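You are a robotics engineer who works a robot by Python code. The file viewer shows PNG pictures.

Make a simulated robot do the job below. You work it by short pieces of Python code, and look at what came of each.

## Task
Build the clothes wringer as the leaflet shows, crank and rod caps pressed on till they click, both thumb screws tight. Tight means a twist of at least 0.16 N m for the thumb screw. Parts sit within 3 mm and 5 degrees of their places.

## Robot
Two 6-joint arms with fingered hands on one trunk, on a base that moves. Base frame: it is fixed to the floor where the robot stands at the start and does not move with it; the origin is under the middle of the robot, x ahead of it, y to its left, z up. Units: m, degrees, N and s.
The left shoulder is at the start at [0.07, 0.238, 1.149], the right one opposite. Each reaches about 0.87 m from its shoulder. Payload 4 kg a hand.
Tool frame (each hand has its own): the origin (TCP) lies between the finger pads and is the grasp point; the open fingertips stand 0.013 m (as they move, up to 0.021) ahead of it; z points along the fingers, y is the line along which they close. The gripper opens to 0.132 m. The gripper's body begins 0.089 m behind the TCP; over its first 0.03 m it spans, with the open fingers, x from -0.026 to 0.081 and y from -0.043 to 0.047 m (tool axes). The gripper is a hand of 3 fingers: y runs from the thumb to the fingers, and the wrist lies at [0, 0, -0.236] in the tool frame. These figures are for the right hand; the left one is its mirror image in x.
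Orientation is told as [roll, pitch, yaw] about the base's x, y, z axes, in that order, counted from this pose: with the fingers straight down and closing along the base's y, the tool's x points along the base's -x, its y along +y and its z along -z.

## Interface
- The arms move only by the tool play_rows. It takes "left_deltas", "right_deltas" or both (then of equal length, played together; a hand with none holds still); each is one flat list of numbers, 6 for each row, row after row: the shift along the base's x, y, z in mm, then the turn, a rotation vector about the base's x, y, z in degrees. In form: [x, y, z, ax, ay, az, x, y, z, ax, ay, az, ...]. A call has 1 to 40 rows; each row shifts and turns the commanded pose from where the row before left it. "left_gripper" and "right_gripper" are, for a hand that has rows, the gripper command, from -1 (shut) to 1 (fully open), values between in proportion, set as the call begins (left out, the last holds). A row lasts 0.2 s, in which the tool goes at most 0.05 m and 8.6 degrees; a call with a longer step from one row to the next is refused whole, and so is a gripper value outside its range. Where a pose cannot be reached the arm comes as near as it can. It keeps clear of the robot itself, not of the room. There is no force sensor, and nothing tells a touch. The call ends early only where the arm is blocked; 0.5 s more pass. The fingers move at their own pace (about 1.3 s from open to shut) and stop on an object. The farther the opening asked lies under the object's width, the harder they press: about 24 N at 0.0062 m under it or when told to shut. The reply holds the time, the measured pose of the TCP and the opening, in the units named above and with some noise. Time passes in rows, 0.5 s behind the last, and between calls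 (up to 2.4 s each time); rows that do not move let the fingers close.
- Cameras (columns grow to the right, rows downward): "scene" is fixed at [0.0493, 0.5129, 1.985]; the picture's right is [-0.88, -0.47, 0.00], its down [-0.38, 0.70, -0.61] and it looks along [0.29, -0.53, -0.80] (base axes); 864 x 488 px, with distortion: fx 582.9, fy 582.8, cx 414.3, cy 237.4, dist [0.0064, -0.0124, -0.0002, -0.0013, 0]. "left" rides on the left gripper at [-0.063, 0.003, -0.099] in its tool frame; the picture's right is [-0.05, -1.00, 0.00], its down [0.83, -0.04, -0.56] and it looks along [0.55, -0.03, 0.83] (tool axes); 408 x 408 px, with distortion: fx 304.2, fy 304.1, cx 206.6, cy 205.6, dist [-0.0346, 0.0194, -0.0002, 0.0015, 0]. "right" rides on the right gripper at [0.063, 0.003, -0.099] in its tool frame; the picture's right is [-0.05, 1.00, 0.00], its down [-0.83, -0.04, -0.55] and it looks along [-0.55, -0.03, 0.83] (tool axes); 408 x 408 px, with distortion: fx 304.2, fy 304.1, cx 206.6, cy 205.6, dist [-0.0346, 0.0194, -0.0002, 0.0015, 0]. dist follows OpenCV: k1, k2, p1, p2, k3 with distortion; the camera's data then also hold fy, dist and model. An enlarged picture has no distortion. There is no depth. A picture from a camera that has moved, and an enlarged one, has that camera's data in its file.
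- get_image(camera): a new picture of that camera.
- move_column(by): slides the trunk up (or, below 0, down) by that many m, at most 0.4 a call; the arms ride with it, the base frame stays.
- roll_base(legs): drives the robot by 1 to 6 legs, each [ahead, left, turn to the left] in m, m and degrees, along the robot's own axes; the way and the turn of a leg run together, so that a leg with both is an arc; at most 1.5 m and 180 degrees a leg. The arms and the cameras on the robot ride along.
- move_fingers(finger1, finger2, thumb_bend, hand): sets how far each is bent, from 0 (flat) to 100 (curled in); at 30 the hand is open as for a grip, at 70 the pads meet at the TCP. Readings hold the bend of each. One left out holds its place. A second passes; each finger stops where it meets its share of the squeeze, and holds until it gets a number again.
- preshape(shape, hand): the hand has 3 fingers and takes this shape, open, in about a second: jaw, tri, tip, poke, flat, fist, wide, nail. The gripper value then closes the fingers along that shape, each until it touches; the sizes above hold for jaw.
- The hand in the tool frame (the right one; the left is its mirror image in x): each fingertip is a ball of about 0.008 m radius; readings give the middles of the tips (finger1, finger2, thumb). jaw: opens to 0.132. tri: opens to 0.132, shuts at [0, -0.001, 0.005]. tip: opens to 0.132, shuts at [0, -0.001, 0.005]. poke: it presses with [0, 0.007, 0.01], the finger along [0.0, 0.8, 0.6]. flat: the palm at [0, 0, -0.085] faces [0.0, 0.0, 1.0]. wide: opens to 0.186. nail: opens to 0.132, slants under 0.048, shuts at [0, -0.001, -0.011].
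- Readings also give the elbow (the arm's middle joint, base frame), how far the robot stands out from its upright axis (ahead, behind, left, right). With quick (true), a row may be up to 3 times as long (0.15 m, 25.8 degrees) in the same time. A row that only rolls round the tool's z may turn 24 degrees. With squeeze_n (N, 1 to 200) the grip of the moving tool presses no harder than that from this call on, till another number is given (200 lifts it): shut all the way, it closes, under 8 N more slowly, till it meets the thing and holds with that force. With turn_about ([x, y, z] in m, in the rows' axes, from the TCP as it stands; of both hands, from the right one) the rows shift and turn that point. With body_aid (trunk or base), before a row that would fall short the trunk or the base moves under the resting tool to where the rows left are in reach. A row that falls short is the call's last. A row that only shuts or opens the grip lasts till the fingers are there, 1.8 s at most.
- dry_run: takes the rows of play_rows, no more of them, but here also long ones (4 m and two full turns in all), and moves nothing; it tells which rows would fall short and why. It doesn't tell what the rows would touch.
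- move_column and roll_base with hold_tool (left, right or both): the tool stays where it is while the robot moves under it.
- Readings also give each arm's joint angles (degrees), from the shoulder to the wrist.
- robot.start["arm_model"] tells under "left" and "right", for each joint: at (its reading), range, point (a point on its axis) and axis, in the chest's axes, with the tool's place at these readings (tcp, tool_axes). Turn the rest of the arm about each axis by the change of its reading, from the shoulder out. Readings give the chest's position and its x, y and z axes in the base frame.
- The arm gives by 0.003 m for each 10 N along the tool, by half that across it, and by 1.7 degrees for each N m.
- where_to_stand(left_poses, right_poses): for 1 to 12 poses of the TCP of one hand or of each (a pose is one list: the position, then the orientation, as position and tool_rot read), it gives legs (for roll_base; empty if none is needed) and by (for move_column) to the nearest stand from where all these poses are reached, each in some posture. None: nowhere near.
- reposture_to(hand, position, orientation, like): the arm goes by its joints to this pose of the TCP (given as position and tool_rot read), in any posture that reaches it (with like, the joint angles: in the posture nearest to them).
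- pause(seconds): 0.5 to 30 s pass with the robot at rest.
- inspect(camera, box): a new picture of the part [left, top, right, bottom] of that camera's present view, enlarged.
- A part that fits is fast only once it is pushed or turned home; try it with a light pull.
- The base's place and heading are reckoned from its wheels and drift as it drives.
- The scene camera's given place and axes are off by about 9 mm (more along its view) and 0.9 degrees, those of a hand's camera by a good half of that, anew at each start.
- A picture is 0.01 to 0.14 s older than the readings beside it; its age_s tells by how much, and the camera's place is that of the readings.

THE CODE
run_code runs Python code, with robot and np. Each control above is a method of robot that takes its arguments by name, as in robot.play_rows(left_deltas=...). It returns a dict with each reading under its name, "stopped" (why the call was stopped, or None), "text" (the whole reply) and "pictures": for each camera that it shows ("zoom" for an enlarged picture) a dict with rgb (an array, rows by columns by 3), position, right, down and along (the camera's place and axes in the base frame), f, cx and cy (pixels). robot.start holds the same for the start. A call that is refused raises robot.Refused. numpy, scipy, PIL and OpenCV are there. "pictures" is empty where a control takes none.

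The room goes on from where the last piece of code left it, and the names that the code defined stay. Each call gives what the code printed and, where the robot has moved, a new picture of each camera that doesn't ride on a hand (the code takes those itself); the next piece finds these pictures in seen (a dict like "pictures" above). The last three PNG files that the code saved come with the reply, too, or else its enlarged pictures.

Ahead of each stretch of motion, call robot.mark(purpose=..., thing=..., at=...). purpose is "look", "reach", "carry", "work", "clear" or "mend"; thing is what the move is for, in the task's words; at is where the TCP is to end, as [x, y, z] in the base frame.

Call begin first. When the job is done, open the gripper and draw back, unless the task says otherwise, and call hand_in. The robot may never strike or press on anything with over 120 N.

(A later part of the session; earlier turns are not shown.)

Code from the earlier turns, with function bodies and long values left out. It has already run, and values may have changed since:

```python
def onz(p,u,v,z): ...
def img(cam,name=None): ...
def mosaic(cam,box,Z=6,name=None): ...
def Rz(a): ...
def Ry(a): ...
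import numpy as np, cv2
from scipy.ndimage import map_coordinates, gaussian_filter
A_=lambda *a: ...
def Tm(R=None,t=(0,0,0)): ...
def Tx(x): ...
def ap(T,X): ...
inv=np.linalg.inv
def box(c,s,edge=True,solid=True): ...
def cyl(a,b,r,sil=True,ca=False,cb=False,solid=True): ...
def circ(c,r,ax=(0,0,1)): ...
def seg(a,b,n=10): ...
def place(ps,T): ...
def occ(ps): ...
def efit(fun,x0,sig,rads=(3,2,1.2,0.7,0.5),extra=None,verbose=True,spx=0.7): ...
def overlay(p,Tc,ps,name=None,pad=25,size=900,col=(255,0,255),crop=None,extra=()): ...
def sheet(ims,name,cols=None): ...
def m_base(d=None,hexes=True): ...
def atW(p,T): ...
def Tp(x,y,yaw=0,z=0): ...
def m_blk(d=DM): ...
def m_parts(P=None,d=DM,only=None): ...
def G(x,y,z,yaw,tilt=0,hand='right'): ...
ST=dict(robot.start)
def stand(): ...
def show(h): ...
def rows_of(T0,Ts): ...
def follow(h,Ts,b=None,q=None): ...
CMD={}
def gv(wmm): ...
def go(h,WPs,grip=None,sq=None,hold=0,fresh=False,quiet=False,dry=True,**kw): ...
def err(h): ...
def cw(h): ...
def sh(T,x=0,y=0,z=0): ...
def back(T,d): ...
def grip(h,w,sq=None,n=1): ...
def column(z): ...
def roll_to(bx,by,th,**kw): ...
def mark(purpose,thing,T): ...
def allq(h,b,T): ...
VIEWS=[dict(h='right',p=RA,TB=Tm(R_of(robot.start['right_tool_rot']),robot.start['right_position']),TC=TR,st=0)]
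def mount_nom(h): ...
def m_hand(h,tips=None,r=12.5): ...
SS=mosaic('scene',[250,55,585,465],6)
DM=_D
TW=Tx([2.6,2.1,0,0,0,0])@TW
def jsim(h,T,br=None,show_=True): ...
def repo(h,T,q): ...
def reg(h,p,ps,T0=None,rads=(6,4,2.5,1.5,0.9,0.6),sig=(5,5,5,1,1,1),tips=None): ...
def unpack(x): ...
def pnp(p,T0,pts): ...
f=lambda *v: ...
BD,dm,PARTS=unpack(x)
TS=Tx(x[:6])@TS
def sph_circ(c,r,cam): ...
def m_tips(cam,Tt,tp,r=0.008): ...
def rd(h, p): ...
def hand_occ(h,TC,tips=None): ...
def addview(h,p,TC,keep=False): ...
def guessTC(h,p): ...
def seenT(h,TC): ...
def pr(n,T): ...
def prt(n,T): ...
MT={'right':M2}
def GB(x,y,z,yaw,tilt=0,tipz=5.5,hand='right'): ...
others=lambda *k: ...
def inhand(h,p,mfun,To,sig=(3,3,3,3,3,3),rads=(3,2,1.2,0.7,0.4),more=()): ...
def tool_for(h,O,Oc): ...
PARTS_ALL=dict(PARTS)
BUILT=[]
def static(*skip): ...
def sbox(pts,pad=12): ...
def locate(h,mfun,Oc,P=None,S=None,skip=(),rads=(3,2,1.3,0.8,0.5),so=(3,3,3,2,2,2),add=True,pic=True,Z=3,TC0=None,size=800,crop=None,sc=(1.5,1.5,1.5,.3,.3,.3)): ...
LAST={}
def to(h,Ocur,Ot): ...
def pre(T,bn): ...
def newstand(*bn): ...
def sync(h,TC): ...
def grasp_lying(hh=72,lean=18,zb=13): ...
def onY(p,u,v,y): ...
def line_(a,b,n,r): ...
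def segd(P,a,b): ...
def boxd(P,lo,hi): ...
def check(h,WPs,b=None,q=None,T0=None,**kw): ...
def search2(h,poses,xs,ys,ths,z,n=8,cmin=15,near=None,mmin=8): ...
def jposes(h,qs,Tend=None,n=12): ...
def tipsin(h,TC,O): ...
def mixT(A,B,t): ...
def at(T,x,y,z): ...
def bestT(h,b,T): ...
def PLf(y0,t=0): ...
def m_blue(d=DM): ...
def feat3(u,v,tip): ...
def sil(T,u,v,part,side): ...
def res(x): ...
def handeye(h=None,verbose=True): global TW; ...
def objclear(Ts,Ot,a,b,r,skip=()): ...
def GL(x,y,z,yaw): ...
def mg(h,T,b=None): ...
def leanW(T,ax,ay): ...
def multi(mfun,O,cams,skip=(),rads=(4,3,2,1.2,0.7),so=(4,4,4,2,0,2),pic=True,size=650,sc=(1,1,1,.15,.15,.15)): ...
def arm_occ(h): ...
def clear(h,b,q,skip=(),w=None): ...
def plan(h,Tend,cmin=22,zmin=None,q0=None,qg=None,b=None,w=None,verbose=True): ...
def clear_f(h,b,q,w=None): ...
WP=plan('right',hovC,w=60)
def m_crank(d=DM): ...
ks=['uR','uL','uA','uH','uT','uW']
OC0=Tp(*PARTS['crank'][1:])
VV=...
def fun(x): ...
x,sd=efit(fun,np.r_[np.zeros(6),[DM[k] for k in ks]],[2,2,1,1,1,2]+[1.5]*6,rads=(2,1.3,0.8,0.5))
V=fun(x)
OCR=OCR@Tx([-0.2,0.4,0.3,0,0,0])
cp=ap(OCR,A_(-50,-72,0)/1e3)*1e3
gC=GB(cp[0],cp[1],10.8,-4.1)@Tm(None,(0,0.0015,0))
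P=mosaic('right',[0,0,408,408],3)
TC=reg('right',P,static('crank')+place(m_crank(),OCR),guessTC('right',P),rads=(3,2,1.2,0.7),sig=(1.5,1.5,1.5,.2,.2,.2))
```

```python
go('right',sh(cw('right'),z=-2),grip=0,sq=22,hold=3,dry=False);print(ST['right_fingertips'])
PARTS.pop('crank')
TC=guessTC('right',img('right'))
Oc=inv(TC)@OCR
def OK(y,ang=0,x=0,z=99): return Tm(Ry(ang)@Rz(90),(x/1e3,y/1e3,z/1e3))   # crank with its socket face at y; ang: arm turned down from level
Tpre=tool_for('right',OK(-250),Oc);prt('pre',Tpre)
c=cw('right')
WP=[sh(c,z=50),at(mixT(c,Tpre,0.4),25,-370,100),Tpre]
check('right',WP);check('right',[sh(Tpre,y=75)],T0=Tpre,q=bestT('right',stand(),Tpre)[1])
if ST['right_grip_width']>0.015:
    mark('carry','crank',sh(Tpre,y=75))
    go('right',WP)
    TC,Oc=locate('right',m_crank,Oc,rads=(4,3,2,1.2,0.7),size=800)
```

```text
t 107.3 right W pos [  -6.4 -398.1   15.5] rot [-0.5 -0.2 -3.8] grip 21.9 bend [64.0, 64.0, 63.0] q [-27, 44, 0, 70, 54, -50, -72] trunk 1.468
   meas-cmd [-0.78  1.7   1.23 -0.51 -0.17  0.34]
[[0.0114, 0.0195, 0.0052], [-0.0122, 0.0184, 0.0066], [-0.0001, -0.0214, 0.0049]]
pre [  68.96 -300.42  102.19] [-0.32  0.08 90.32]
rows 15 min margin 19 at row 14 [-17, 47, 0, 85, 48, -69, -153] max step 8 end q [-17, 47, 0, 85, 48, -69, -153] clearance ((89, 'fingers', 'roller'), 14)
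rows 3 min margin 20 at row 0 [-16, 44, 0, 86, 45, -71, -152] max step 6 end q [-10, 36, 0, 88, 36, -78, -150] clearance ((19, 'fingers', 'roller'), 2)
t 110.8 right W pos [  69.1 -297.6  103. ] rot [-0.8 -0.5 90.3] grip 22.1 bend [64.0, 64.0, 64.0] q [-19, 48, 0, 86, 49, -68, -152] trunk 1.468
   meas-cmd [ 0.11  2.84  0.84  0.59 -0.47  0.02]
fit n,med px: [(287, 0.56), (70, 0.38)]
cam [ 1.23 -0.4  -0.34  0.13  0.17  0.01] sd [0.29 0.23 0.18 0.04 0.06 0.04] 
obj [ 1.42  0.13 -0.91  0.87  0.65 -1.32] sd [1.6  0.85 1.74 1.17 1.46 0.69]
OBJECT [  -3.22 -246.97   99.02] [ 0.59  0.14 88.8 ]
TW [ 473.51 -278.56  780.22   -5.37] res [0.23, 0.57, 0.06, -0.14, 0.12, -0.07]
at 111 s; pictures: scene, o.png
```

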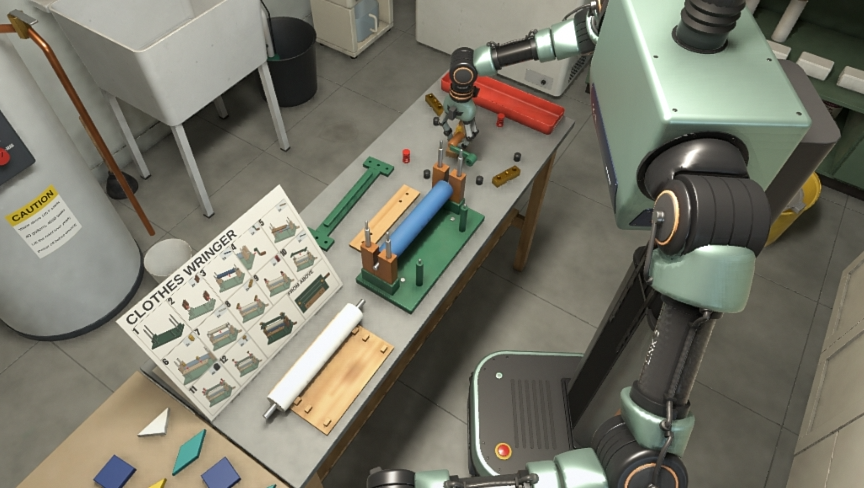

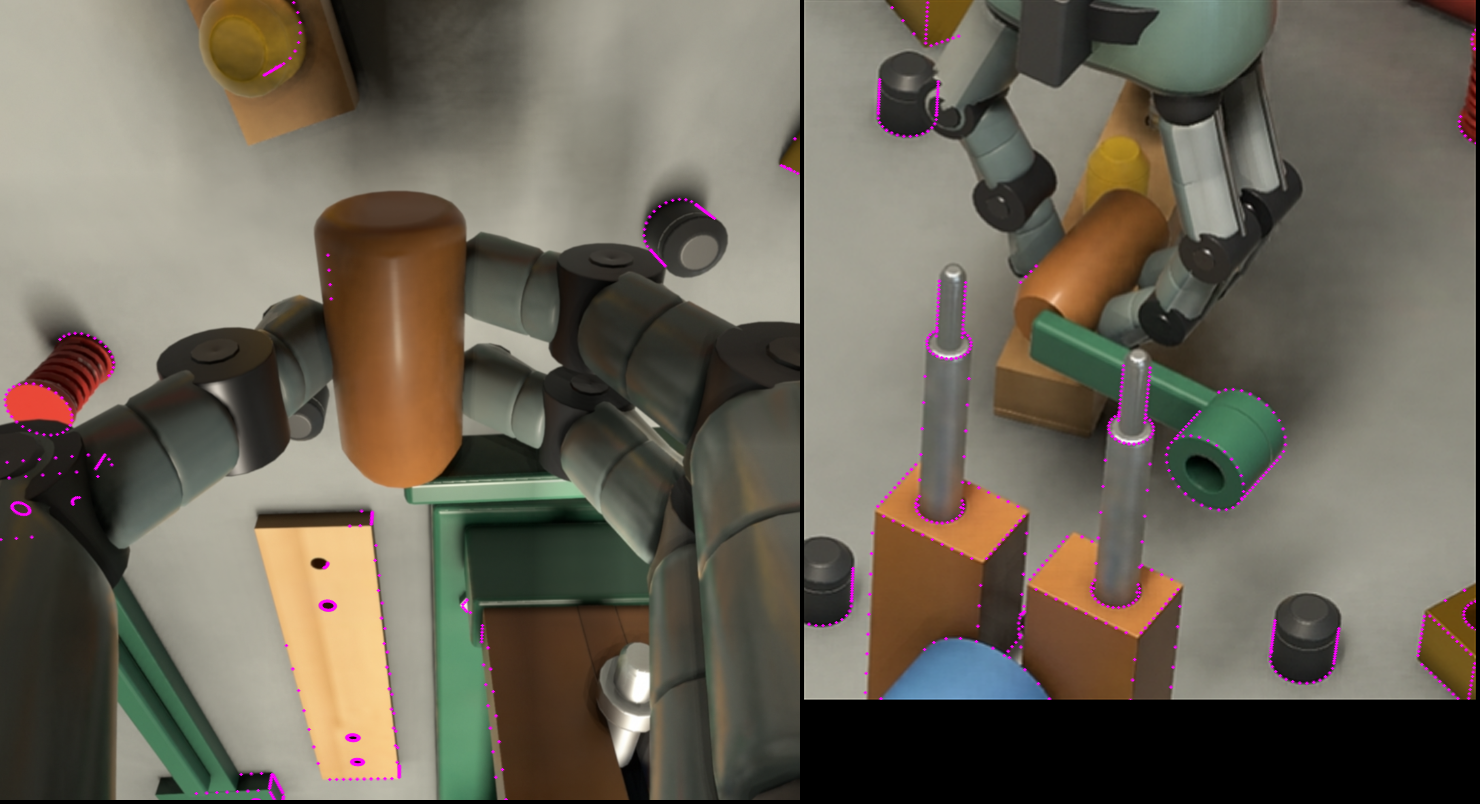

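```python
def onx(p,u,v,x,h='right'):
    M=MT[h];d=M[:3,:3]@A_((u-p['cx'])/p['f'],(v-p['cy'])/p['f'],1);return np.round((M[:3,3]+d*(x/1e3-M[0,3])/d[0])*1e3,1)
P=LAST['P'];S=LAST['S'];k=1224/800
print('22:',onx(P,612*k,259*k,22.5),onx(P,795*k,343*k,23),onx(P,215*k,350*k,10.5),onx(P,10*k,450*k,11),ST['right_fingertips'])
k=1.224;print('50:',onx(P,868*k,324*k,22.5),onx(P,172*k,444*k,10.5))
k=1224/700;print('77:',onx(P,668*k,229*k,22.5),onx(P,55*k,319*k,10.5))
k=1224/800;print('100:',onx(P,800*k,258*k,22.5),onx(P,22*k,360*k,10.5))
Z=mosaic('right',[150,80,350,400],6)
overlay(Z,TC,place(m_crank(),TC@Oc)+static(),'o.png',size=1100,crop=[0,0,1200,1920]);
```

```text
22: [ 22.5  32.  -15.9] [ 23.   43.3 -43.1] [ 10.5 -28.6 -15.7] [ 11.  -47.8 -40.2] [[0.0115, 0.0183, 0.0041], [-0.0118, 0.0187, 0.0054], [-0.0001, -0.0188, 0.0038]]
50: [ 22.5  43.1 -17.5] [ 10.5 -40.8 -16.2]
77: [ 22.5  51.7 -19.6] [ 10.5 -51.9 -18.2]
100: [ 22.5  57.1 -18.9] [ 10.5 -59.4 -16.1]
at 111 s; pictures: o.png
```

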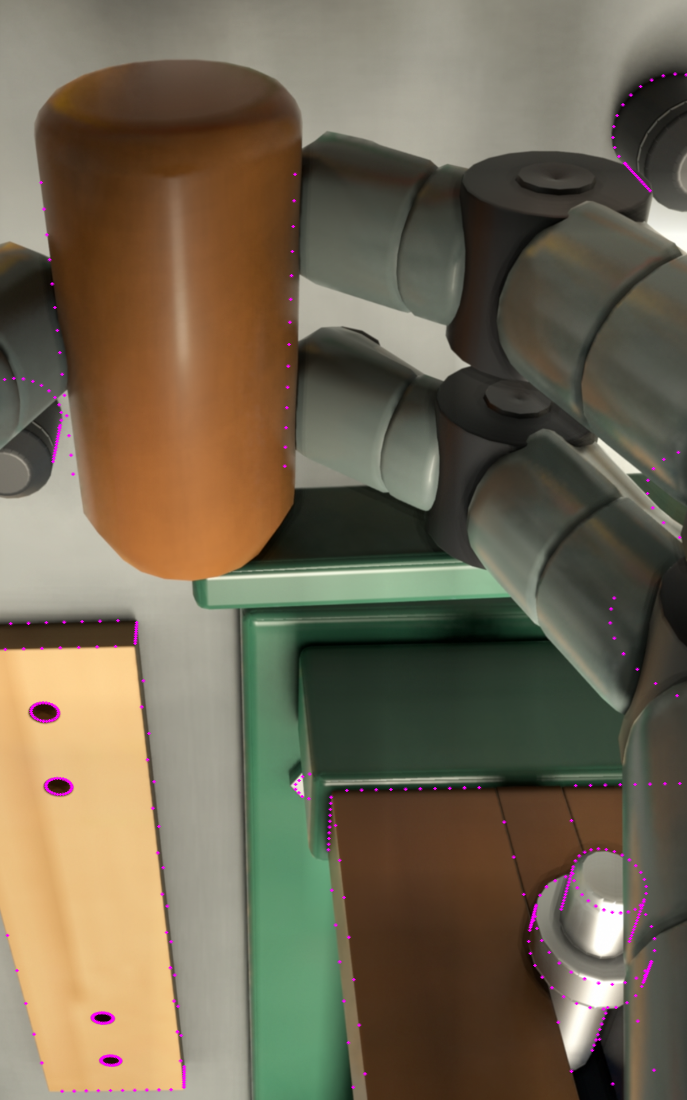

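```python
def m_hand(h,tips=None,r=0.7):
    tips=np.array(ST[h+'_fingertips'] if tips is None else tips)*1e3; ps=[]
    for i,t in enumerate(tips):
        s=-1 if i==2 else 1;a=s*t[1]-18.4;x=t[0]
        k1=A_(x,s*(31+a*0.66),-17);k2=A_(x,s*(44+a*0.22),-43);b=A_(x,s*32,-92);d=(t-k1)/np.linalg.norm(t-k1);e=A_(11+r,0,0)
        ps+=[cyl(k1,t+d*6,8+r,sil=False),cyl(k1-e,k1+e,9.5+r,sil=False),cyl(k2,k1,10+r,sil=False),cyl(k2-e,k2+e,11+r,sil=False),cyl(b,k2,12+r,sil=False)]
    return ps+[box((0,0,-170),(60,96,164),edge=False)]
DM.update(uS=6.4,uO=0.8,uT=7.5,uW=14,uN=0)
def m_crank(d=DM):
    L=d['uL'];A=d['uA'];r=d['uH'];xa=-L+d['uO'];xb=xa+d['uT'];w=d['uW']/2;ye=-A-d['uN']
    return [cyl((-0.3,0,0),(-L+0.3,0,0),d['uR'],ca=True,cb=True),circ((0,0,0),d['uS'],(1,0,0)),box(((xa+xb)/2,(ye-10)/2,0),(d['uT'],-ye-10,2*w),edge=False),
      seg((xb,-16,w),(xb,ye+2,w),20),seg((xb,-16,-w),(xb,ye+2,-w),20),seg((xa,-16,-w),(xa,-A+14,-w),20),seg((xa+1,ye,w),(xb-1,ye,w),6),
      cyl((-L-5,-A,0),(-L-d['uE']+5,-A,0),r),cyl((-L,-A,0),(-L-d['uE'],-A,0),r-3.5,sil=False)]
ks=['uR','uL','uA','uH','uT','uW','uS','uO','uN']
TCh,Ph=VIEWS[-2]['TC'],VV[3][0]
tips50=[[0.012,0.033,0.005],[-0.012,0.033,0.005],[0,-0.033,0.004]]
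VV[3]=(Ph,TCh,hand_occ('right',TCh,tips50))
st=static()
def fun(x):
    d=dict(DM,**dict(zip(ks,x[18:])));m=m_crank(d);ob=place(m,OCR@Tx(x[:6]));T=TC@Tx(x[12:18]);o2=place(m,T@Oc@Tx(x[6:12]));ho=hand_occ('right',T)
    return [(p,T_,ob+o+occ(m_base())) for p,T_,o in VV]+[(P,T,st+o2+ho),(S,TS,occ(st)+o2+ho)]
x,sd=efit(fun,np.r_[np.zeros(18),[DM[k] for k in ks]],[1,1,.5,.5,.5,1]+[3,3,3,2,2,2]+[1,1,1,.2,.2,.2]+[.3,1,1.5,.5,1,1,.5,1,2],rads=(2.5,1.5,1,0.6));print(np.round(x,2),np.round(sd,2))
V=fun(x);sheet([overlay(*V[4],size=750,crop=[400,250,1224,1224]),overlay(S,TS,place(m_crank(dict(DM,**dict(zip(ks,x[18:])))),TC@Tx(x[12:18])@Oc@Tx(x[6:12]))+occ(st),size=750)],'o.png')
DM.update(dict(zip(ks,x[18:])));TC=TC@Tx(x[12:18]);Oc=Oc@Tx(x[6:12]);pr('crank',TC@Oc)
```

```text
fit n,med px: [(140, 0.29), (133, 0.43), (106, 0.18), (63, 0.23), (453, 0.43), (147, 0.38)]
[ 0.67 -1.6  -0.19  0.12  0.07 -0.09  0.31 -0.19  0.21 -1.83 -0.08  0.94  0.28 -0.14  0.16 -0.02 -0.03  0.03 12.74 24.18 70.3  12.88  7.49 14.22  6.27  0.22
 -0.29] [0.18 0.15 0.17 0.23 0.33 0.22 0.26 0.17 0.35 0.48 0.83 0.23 0.19 0.19 0.14 0.04 0.05 0.04 0.09 0.23 0.2  0.06 0.27 0.45 0.24 0.25 0.17]
crank [  -3.22 -246.59   99.05] [-1.25  0.04 89.7 ]
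at 111 s; pictures: o.png
```

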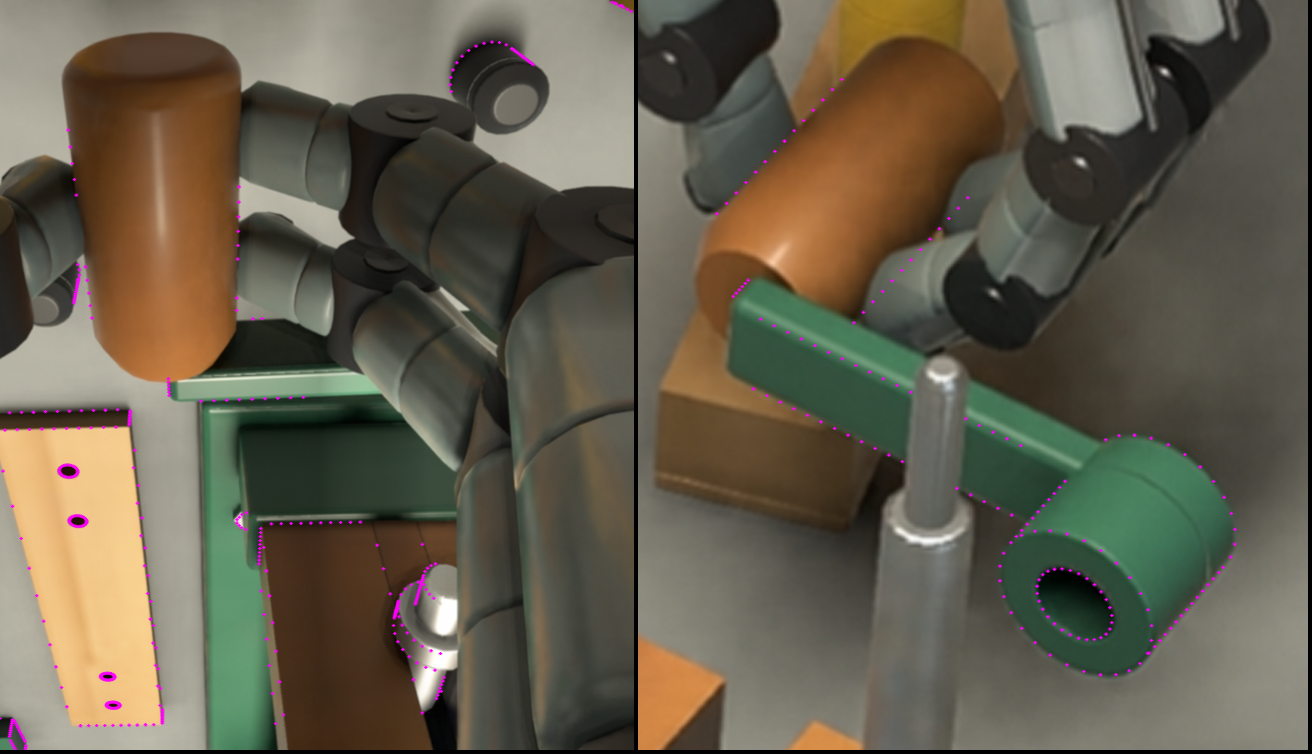

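```python
SR=mosaic('scene',[355,140,490,290],6)
OB_=BUILT[2][1];BUILT.pop(2);st=static()
def fun(x):
    ob=place(m_blue(),OB_@Tx(x[:6]));T=TC@Tx(x[6:12]);ho=hand_occ('right',T)+occ(place(m_crank(),T@Oc))
    return [(Z,T,st+ob+ho),(P,T,st+ob+ho),(SR,TS,occ(st)+ob+ho)]
x,sd=efit(fun,np.zeros(12),[1,2,2,.2,0,.2]+[.3,.3,.3,.05,.05,.05],rads=(2,1.2,0.7,0.5));print(x,sd)
OB_=OB_@Tx(x[:6]);pr('roller',OB_);BUILT.append((m_blue,OB_));tipS=ap(OB_,A_(0,DM['cE'],0)/1e3)*1e3;print('shaft end',tipS)
TC=TC@Tx(x[6:12]);O=TC@Oc;pr('crank',O)
def OK(y,ang=0): return Tm(Ry(ang)@Rz(90),(tipS[0]/1e3,y/1e3,tipS[2]/1e3))
go('right',[to('right',O,OK(-225,1)),to('right',O,OK(tipS[1]-4,1))],v=16,blend=0.01)
P=mosaic('right',[0,0,408,408],3)
def reg2(h,P,mfun,Oc,so=(0.3,0.3,0.3,.3,.3,.3),rads=(3,2,1.2,0.7,0.5)):
    T0=guessTC(h,P);st=static()
    def fun(x): T=T0@Tx(x[:6]);return [(P,T,st+place(mfun(),T@Oc@Tx(x[6:]))+hand_occ(h,T))]
    x,sd=efit(fun,np.zeros(12),[1.5,1.5,1.5,.2,.2,.2]+list(so),rads=rads);print(np.round(x,2),'sd',np.round(sd,2));T=T0@Tx(x[:6]);Oc=Oc@Tx(x[6:]);pr('OBJECT',T@Oc);LAST.update(V=fun(x));return T,Oc
TC,Oc2=reg2('right',P,m_crank,Oc)
overlay(*LAST['V'][0],'o.png',size=900,crop=[0,0,1224,1224]);
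```

```text
fit n,med px: [(306, 0.5), (420, 0.47), (94, 0.16)]
[-0.3209 -0.0532  0.2813 -0.1073  0.     -0.1333 -0.1311  0.1408 -0.0667  0.0242  0.0091 -0.0003] [0.1554 0.2534 0.2606 0.1099 0.     0.0445 0.1056 0.0985 0.1183 0.0184 0.0243 0.0192]
roller [ 0.32 -0.45 99.28] [ -0.11  -0.   179.87]
shaft end [  -0.1213 -190.446    98.9255]
crank [  -3.11 -246.57   99.15] [-1.24  0.07 89.71]
t 112.2 right W pos [  72.5 -246.    99.1] rot [ 1.5 -0.5 91.1] grip 22.1 bend [64.0, 64.0, 64.0] q [-10, 39, 0, 85, 41, -76, -153] trunk 1.469
   meas-cmd [ 0.83  2.36 -0.07  0.5  -0.41  0.42]
fit n,med px: [(519, 0.42)]
[ 1.73 -0.2   0.37  0.04  0.02  0.08 -0.06 -0.05 -0.02  0.03  0.01 -0.04] sd [0.17 0.18 0.13 0.03 0.04 0.03 0.22 0.14 0.25 0.25 0.28 0.16]
OBJECT [   0.41 -194.27   97.84] [ 0.99  0.02 90.27]
at 112 s; pictures: scene, o.png
```

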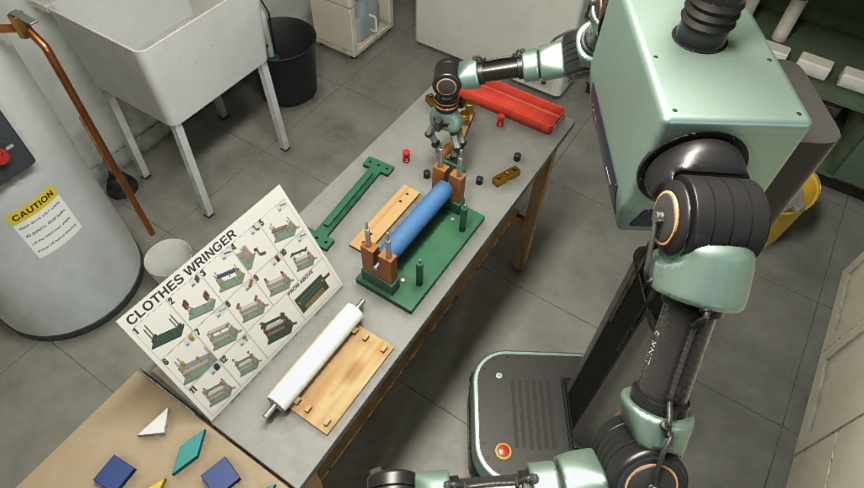

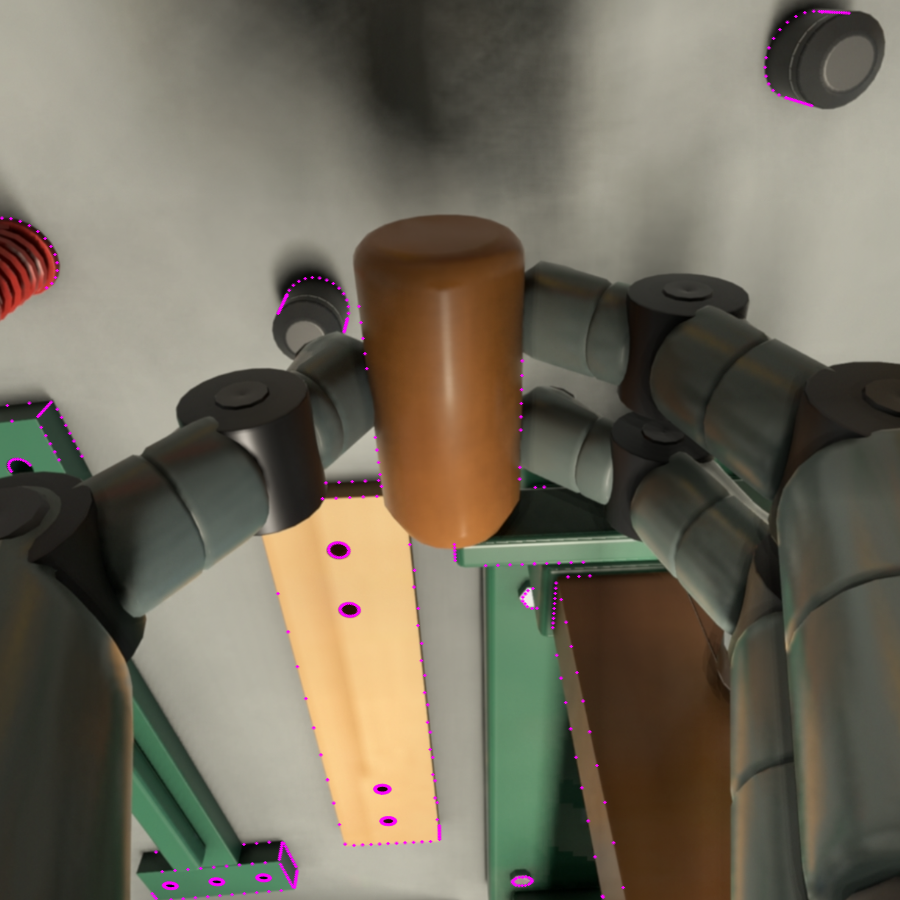

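```python
O=TC@Oc2;Oc=Oc2
mark('work','crank',to('right',O,OK(-174,1)))
go('right',[to('right',O,OK(-192.5,1)),to('right',O,OK(-179.5,1))],v=4,blend=0)
P=mosaic('right',[0,0,408,408],3)
TC,Oc2=reg2('right',P,m_crank,Oc,so=(2,2,2,2,2,2))
def roller_y(k=2,z=None):
    f,T=BUILT[k];S=mosaic('scene',[358,215,410,285],6);st=occ(m_base()+sum([place(f_,T_) for f_,T_ in [(a(),b) for i,(a,b) in enumerate(BUILT) if i!=k]],[]))+arm_occ('left')+arm_occ('right')
    x,sd=efit(lambda x:[(S,TS,st+place(f(),T@Tx(x)))],np.zeros(6),[.15,4,.15,0,0,0],rads=(4,2.5,1.5,0.8,0.5),verbose=False);T=T@Tx(x);BUILT[k]=(f,T);print('roller y %.2f +- %.2f'%(T[1,3]*1e3,sd[1]));LAST['RS']=S;return T[1,3]*1e3
roller_y()
sheet([overlay(*LAST['V'][0],size=700,crop=[300,200,1224,1124]),overlay(LAST['RS'],TS,static(),size=500,crop=[0,0,312,420])],'o.png')
```

```text
t 113.5 right W pos [  69.6 -232.7  100. ] rot [ 1.4 -0.6 90.5] grip 22.3 bend [64.0, 64.0, 64.0] q [-9, 37, 0, 86, 39, -78, -152] trunk 1.469
   meas-cmd [-1.35  1.21 -0.23  0.57 -0.52  0.09]
fit n,med px: [(502, 0.39)]
[ 0.3   0.83 -0.82  0.07  0.12  0.07 -0.01 -0.06  0.46  0.5   0.11 -0.  ] sd [0.16 0.14 0.1  0.03 0.04 0.03 0.79 0.22 1.43 1.01 1.29 0.25]
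OBJECT [  -0.59 -180.39   99.86] [ 1.51  0.17 89.79]
roller y -0.16 +- 0.28
at 114 s; pictures: scene, o.png
```

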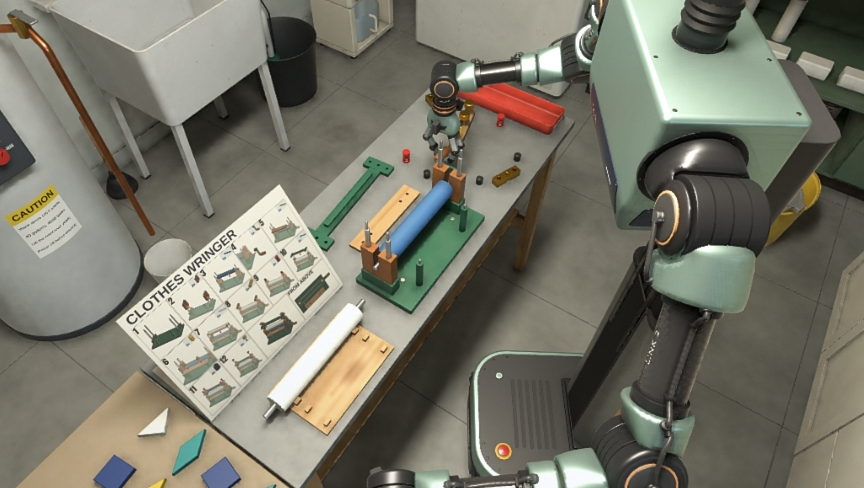

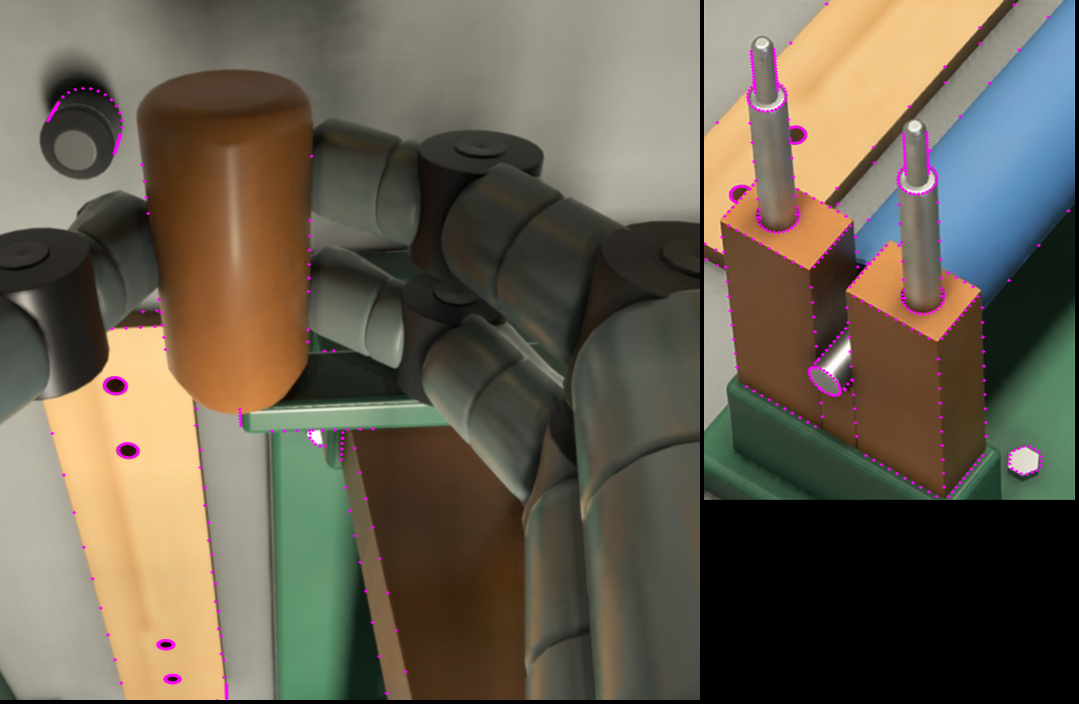

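```python
go('right',sh(cw('right'),y=10),v=3)
P=mosaic('right',[0,0,408,408],3)
TC,Oc2=reg2('right',P,m_crank,Oc,so=(2,2,.5,.5,.5,3))
roller_y()
sheet([overlay(*LAST['V'][0],size=700,crop=[300,200,1224,1124]),overlay(LAST['RS'],TS,static(),size=500,crop=[0,0,312,420])],'o.png')
```

```text
t 114.8 right W pos [  69.9 -224.6  100.5] rot [ 1.5 -0.2 90.5] grip 21.5 bend [64.0, 64.0, 64.0] q [-9, 36, 0, 86, 37, -79, -151] trunk 1.468
   meas-cmd [-1.01 -0.63  0.27  0.17 -0.42  0.09]
fit n,med px: [(503, 0.3)]
[ 0.79 -0.3   0.09 -0.09  0.05 -0.1  -0.6   0.09  0.01 -0.01  0.01  0.18] sd [0.13 0.12 0.09 0.02 0.03 0.03 0.4  0.18 0.43 0.39 0.44 0.23]
OBJECT [  -0.29 -174.32   99.38] [ 0.89  0.25 90.04]
roller y 1.69 +- 0.28
at 115 s; pictures: scene, o.png
```

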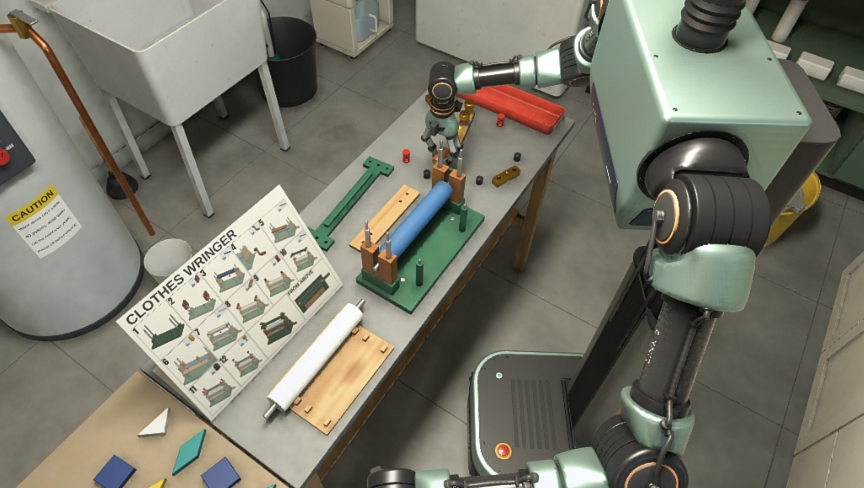

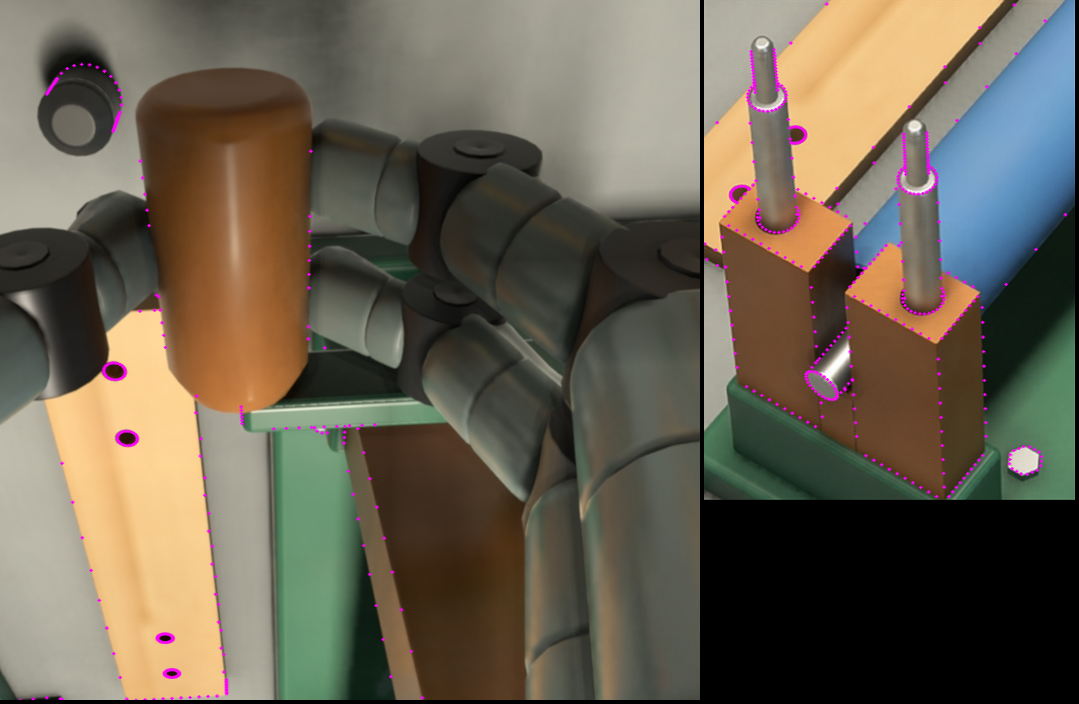

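```python
Oc=Oc2;O=TC@Oc
hd=ap(O,A_(-50,-DM['uA'],0)/1e3)*1e3;print('handle',hd)
c=sh(cw('right'),y=-2)
a0=np.degrees(np.arctan2(99-hd[2],hd[0]))
WP=[c]+[sh(c,x=70*np.cos(np.radians(a))-hd[0],z=99-70*np.sin(np.radians(a))-hd[2]) for a in np.linspace(a0,90,13)[1:]]
check('right',WP,v=14,blend=0)
mark('work','crank',WP[-1])
go('right',WP,v=14,blend=0,sq=4,grip=0)
grip('right',46)
go('right',sh(cw('right'),y=-22,z=55),v=25)
P=mosaic('right',[0,0,408,408],3)
TC=reg('right',P,static()+occ(place(m_crank(),OK(-174,90))),guessTC('right',P),rads=(3,2,1.2,0.7),sig=(1.5,1.5,1.5,.2,.2,.2));addview('right',P,TC)
overlay(P,TC,static()+place(m_crank(),OK(-174.3,90))+hand_occ('right',TC),'o.png',size=900,crop=[0,0,1224,1224]);
```

```text
handle [  70.0378 -224.2822   98.5113]
rows 9 min margin 17 at row 4 [-9, 30, 0, 78, 32, -73, -155] max step 2 end q [-15, 28, 0, 83, 30, -70, -153] clearance ((9, 'back', 'blkR'), 7)
t 117.0 right W pos [  -0.5 -223.7   30.5] rot [ 1.5 -0.5 90.5] grip 22.5 bend [64.0, 64.0, 63.0] q [-16, 28, 0, 84, 30, -70, -152] trunk 1.469
   meas-cmd [-1.37  2.29 -0.22  0.47 -0.42  0.09]
t 118.2 right W pos [  -1.2 -223.2   33.1] rot [ 1.4 -0.4 90.5] grip 45.9 bend [56.0, 57.0, 56.0] q [-16, 28, 0, 84, 30, -70, -152] trunk 1.469
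   tips [[11.5, 30.7, 5.4], [-11.8, 30.6, 4.8], [-0.4, -32.0, 3.9]]
t 119.3 right W pos [  -1.3 -247.5   87.5] rot [ 1.4 -0.4 90.4] grip 46.1 bend [56.0, 57.0, 56.0] q [-23, 39, 0, 96, 39, -72, -145] trunk 1.469
   meas-cmd [-2.14  0.42  1.78  0.37 -0.52 -0.01]
fit n,med px: [(270, 0.53)]
reg [-0.62  1.2   0.31  0.11  0.41  0.33] sd [0.14 0.19 0.11 0.04 0.04 0.03]
TW [ 473.52 -278.81  780.21   -5.35] res [-0.68, 0.16, -0.28, -0.52, 0.08, 0.03]
at 119 s; pictures: scene, o.png
```

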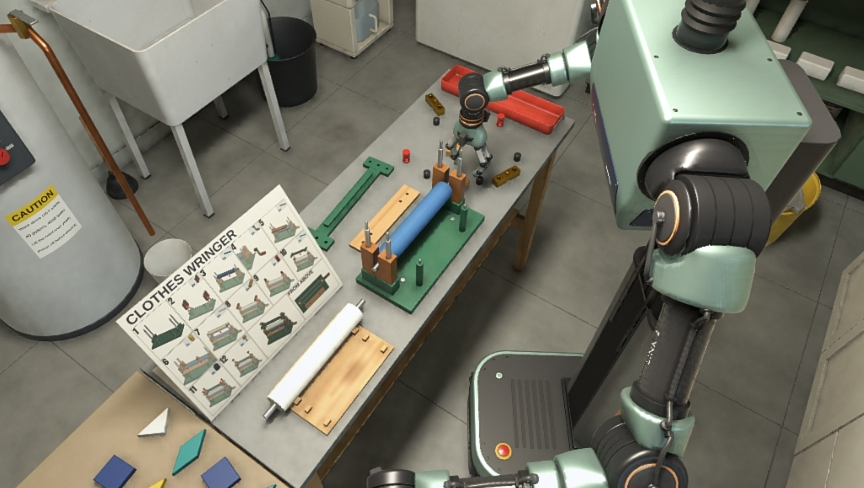

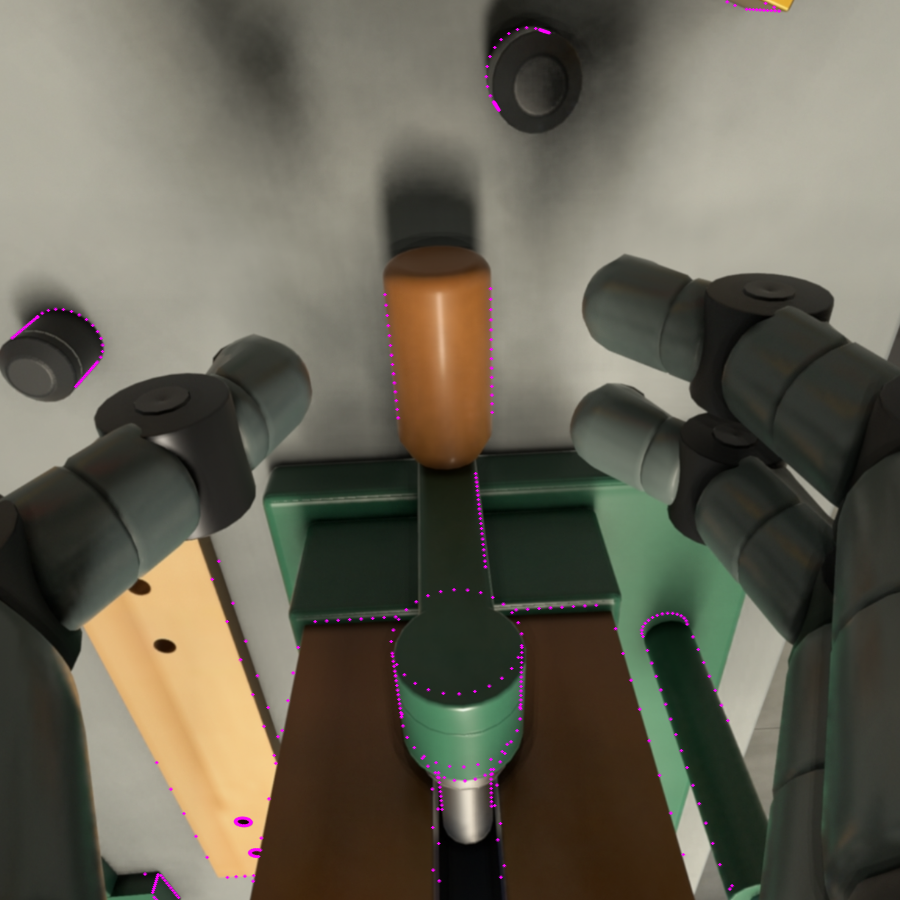

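```python
VIEWS[-1]['w']=0.3
ry=roller_y()
Z=mosaic('right',[160,240,270,400],6)
def crankfit(P,Z,y0=-172):
    T0=guessTC('right',P);rest=m_base()+m_parts()+place(m_blue(),BUILT[2][1])
    def fun(x):
        T=T0@Tx(x[:6]);ps=rest+place(m_blk(),Tp(x[8],-150+x[9],0,60))+place(m_crank(),OK(x[6],x[7]))+hand_occ('right',T);return [(P,T,ps),(Z,T,ps)]
    x,sd=efit(fun,[0]*6+[y0,90,0,0],[1.2,1.2,1.2,.12,.12,.12,3,3,.4,.4],rads=(3,2,1.2,0.7,0.5));print(np.round(x,2),np.round(sd,2));return x,fun(x)
x,V=crankfit(P,Z)
print('gap to collar',(ry-DM['c1'])-x[6])
overlay(*V[1],'o.png',size=900,crop=[0,0,660,960]);
```

```text
roller y 3.79 +- 0.27
fit n,med px: [(326, 0.91), (122, 0.81)]
[  -0.39    1.36    2.83    0.08    0.08   -0.   -170.71   89.46    0.01   -0.66] [0.1  0.2  0.23 0.04 0.05 0.05 0.15 0.11 0.07 0.16]
gap to collar 0.00019958598568337038
at 119 s; pictures: o.png
```

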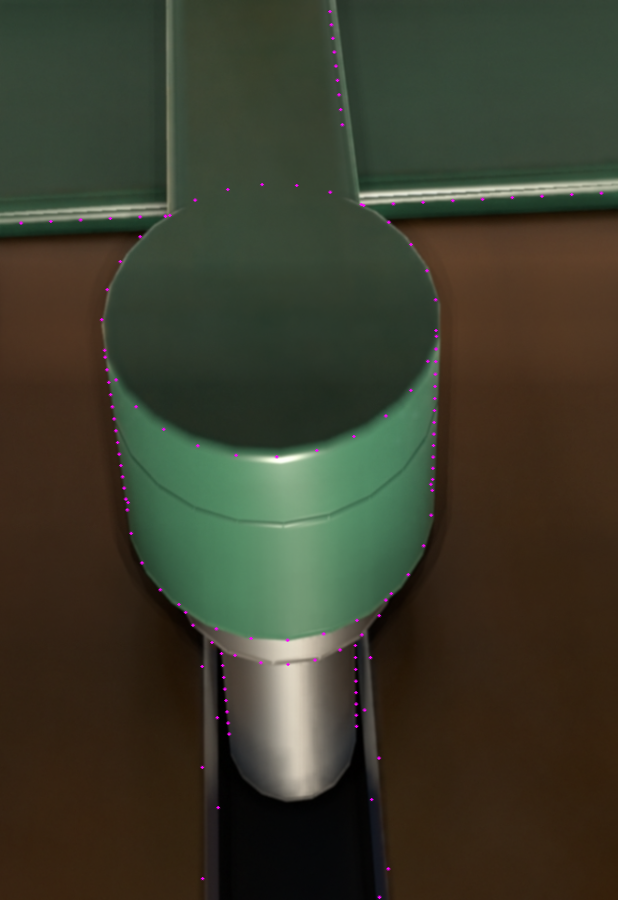

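```python
def by_tip(tip,pos,yaw,tilt):   # tool pose that puts a fingertip ball (tool frame, mm) at pos
    return G(*pos,yaw,tilt)@Tm(None,-A_(*tip)/1e3)
tip2=(-11.8,13,5)
Tt=by_tip(tip2,(0,-194.7-8,99),90,15)
CMD['right']=TW@(seenT('right',V[0][1]))
check('right',[sh(Tt,y=-10),Tt])
mark('work','crank',Tt)
go('right',[sh(Tt,y=-14),sh(Tt,y=-3)],grip=10,sq=20,v=12,blend=0.004);print(ST['right_fingertips'])
P=mosaic('right',[0,0,408,408],3)
TC=reg('right',P,static()+place(m_crank(),OK(-170.7,89.5)),guessTC('right',P),rads=(3,2,1.2,0.7),sig=(1.2,1.2,1.2,.12,.12,.12))
print(tipsin('right',TC,np.eye(4)))
overlay(P,TC,static()+place(m_crank(),OK(-170.7,89.5))+hand_occ('right',TC),'o.png',size=600,crop=[0,0,1224,1224]);
```

```text
rows 4 min margin 21 at row 3 [-25, 44, 0, 94, 57, -60, -151] max step 7 end q [-25, 44, 0, 94, 57, -60, -151] clearance ((4, 'fingers', 'roller'), 3)
t 120.6 right W pos [  12.1 -221.6  102. ] rot [ -0.  -15.   90.1] grip 10.5 bend [71.0, 70.0, 68.0] q [-26, 46, 0, 94, 59, -59, -151] trunk 1.469
   meas-cmd [-0.89 -3.24  1.21 -0.    0.    0.05]
[[0.0124, 0.0087, 0.0029], [-0.0118, 0.0084, 0.0024], [0.0004, -0.0094, 0.0012]]
fit n,med px: [(521, 0.61)]
reg [-0.33  0.33  0.25 -0.05  0.14  0.05] sd [0.09 0.13 0.09 0.03 0.03 0.03]
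[[   4.1 -231.4   96.1]
 [   4.4 -208.2  102.9]
 [  22.2 -220.2  100.8]]
at 121 s; pictures: scene, o.png
```

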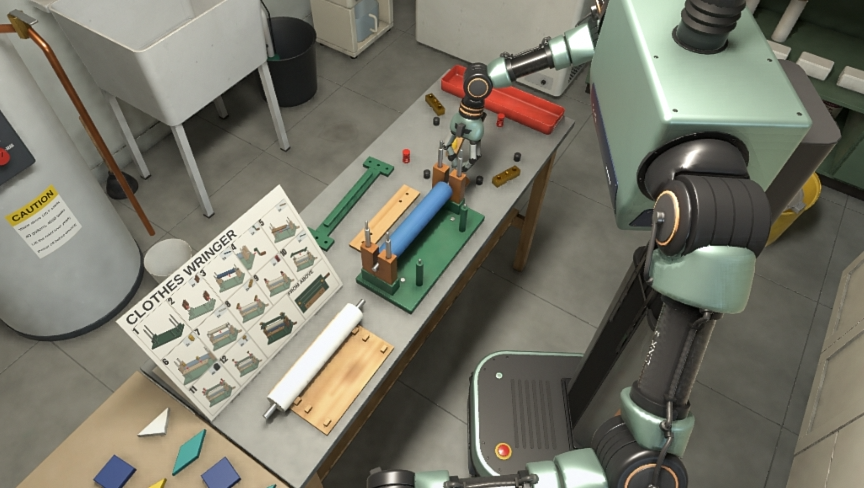

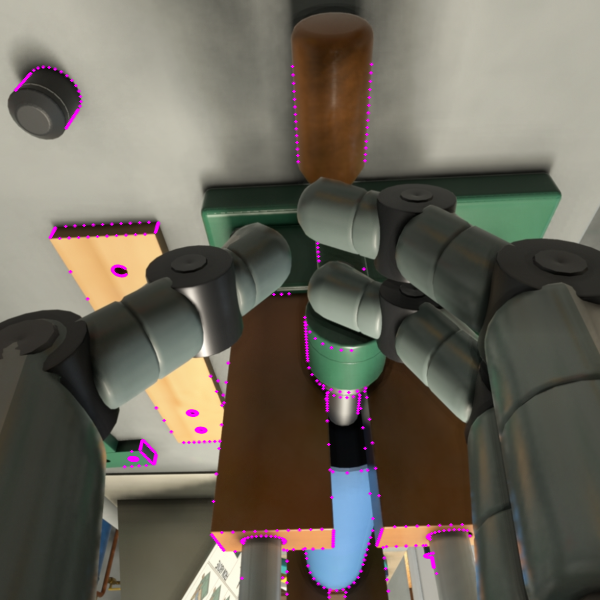

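```python
c=cw('right');s0_=seenT('right',TC)
go('right',[sh(c,x=-4,y=3,z=-4.5),sh(c,x=-4,y=10.5,z=-4.5)],v=3,blend=0,hold=1)
P=mosaic('right',[0,0,408,408],3)
Z=mosaic('right',[170,180,290,330],6)
ry=roller_y()
x,V=crankfit(P,Z,-170.7);print('gap',(ry-DM['c1'])-x[6]);print(tipsin('right',V[0][1],np.eye(4)))
overlay(*V[1],'o.png',size=600,crop=[0,0,720,900]);
```

```text
t 122.1 right W pos [   9.5 -214.    95.5] rot [  0.1 -14.7  90.3] grip 9.6 bend [67.0, 67.0, 67.0] q [-25, 43, 0, 94, 56, -60, -151] trunk 1.468
   meas-cmd [ 0.49 -6.15 -0.79 -0.3   0.1   0.28]
roller y 4.55 +- 0.27
fit n,med px: [(507, 0.54), (95, 0.84)]
[   0.3     0.05    0.05   -0.04    0.07   -0.08 -171.58   89.65   -0.12    0.27] [0.08 0.15 0.09 0.03 0.03 0.04 0.17 0.08 0.05 0.15]
gap 1.6317192733623074
[[  -4.5 -224.1   86.7]
 [  -4.9 -202.2   93.8]
 [  23.2 -213.    92. ]]
at 122 s; pictures: scene, o.png
```

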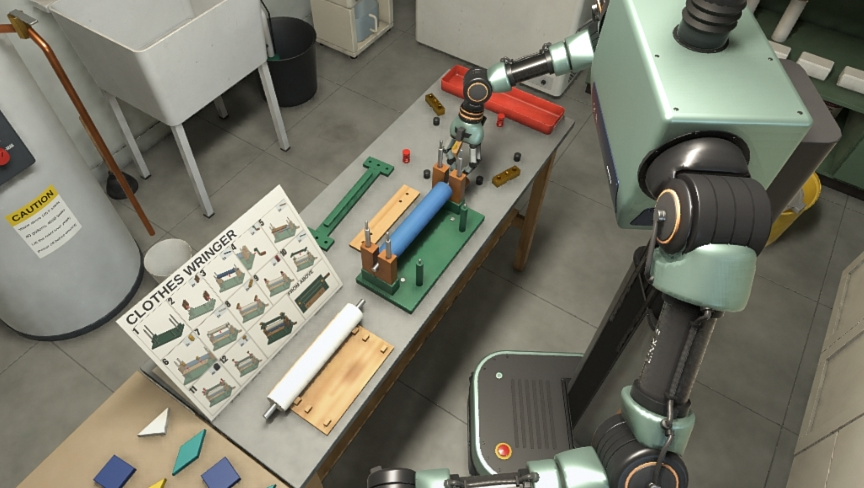

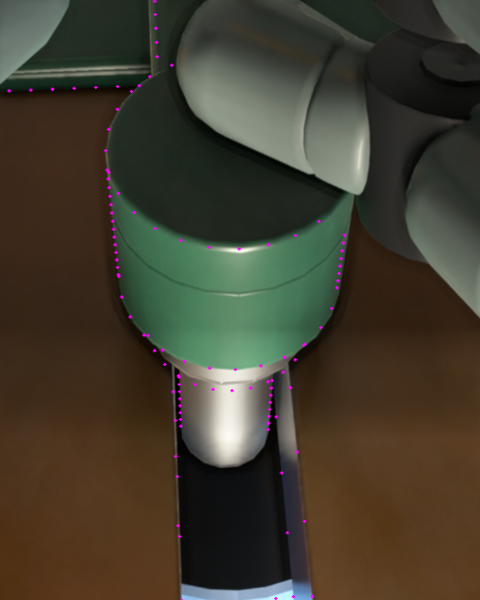

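```python
def crankfit(P,Z,y0=-171,r0=3.5):
    T0=guessTC('right',P);rest=m_base()+m_parts()
    def fun(x):
        T=T0@Tx(x[:6]);rl=place(m_blue(),Tp(0,x[10],180,x[11]))
        ps=rest+rl+place(m_blk(),Tp(x[8],-150+x[9],0,60))+place(m_crank(),Tm(Ry(x[7])@Rz(90),(0,x[6]/1e3,x[11]/1e3)))+hand_occ('right',T);return [(P,T,ps),(Z,T,ps)]
    x,sd=efit(fun,[0]*6+[y0,90,0,0,r0,99],[1.2,1.2,1.2,.12,.12,.12,3,3,.4,.4,2,.4],rads=(2,1.2,0.7,0.5,0.3));print(np.round(x,2),np.round(sd,2));print('gap',x[10]-DM['c1']-x[6]);return x,fun(x)
x,V=crankfit(P,Z,-171.5,3.2)
Zp=atW(Z,V[1][1])
g=Z['rgb'][:,:,1].astype(float)
for u in (345,350):
    col=gaussian_filter(g[:,u-3:u+4].mean(1),0.7);d=np.gradient(col)
    print([(v,round(d[v],1),np.round(onz(Zp,u,v,(x[11]+13)/1e3)[1]*1e3,2),np.round(onz(Zp,u,v,(x[11]+10)/1e3)[1]*1e3,2)) for v in range(360,720) if abs(d[v])>4 and abs(d[v])>=abs(d[v-1]) and abs(d[v])>abs(d[v+1])])
overlay(*V[1],'o.png',size=700,crop=[130,330,570,770]);
```

```text
fit n,med px: [(503, 0.53), (95, 0.54)]
[   0.09    0.      0.02   -0.05    0.11   -0.05 -172.08   89.67    0.03    0.26    2.59   99.21] [0.08 0.15 0.09 0.03 0.03 0.04 0.34 0.08 0.05 0.16 0.41 0.18]
gap 0.1684619439920425
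[(364, np.float64(8.0), np.float64(-197.3), np.float64(-192.89)), (371, np.float64(30.8), np.float64(-196.52), np.float64(-192.07)), (377, np.float64(-21.3), np.float64(-195.85), np.float64(-191.37)), (436, np.float64(-6.5), np.float64(-188.88), np.float64(-184.08)), (440, np.float64(17.8), np.float64(-188.39), np.float64(-183.56)), (443, np.float64(-11.8), np.float64(-188.01), np.float64(-183.17)), (554, np.float64(19.9), np.float64(-172.86), np.float64(-167.31)), (572, np.float64(-17.9), np.float64(-170.13), np.float64(-164.46)), (576, np.float64(17.6), np.float64(-169.51), np.float64(-163.81)), (684, np.float64(-4.1), np.float64(-151.03), np.float64(-144.48)), (696, np.float64(-19.0), np.float64(-148.74), np.float64(-142.08)), (700, np.float64(-26.2), np.float64(-147.96), np.float64(-141.27))]
[(364, np.float64(8.1), np.float64(-197.28), np.float64(-192.87)), (371, np.float64(33.3), np.float64(-196.5), np.float64(-192.05)), (378, np.float64(-23.7), np.float64(-195.71), np.float64(-191.23)), (437, np.float64(-7.2), np.float64(-188.73), np.float64(-183.92)), (440, np.float64(19.5), np.float64(-188.36), np.float64(-183.54)), (444, np.float64(-15.2), np.float64(-187.86), np.float64(-183.01)), (554, np.float64(19.5), np.float64(-172.83), np.float64(-167.28)), (571, np.float64(-17.7), np.float64(-170.25), np.float64(-164.59)), (575, np.float64(15.6), np.float64(-169.63), np.float64(-163.94)), (696, np.float64(-16.4), np.float64(-148.7), np.float64(-142.04)), (699, np.float64(-25.0), np.float64(-148.12), np.float64(-141.44))]
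at 122 s; pictures: o.png
```

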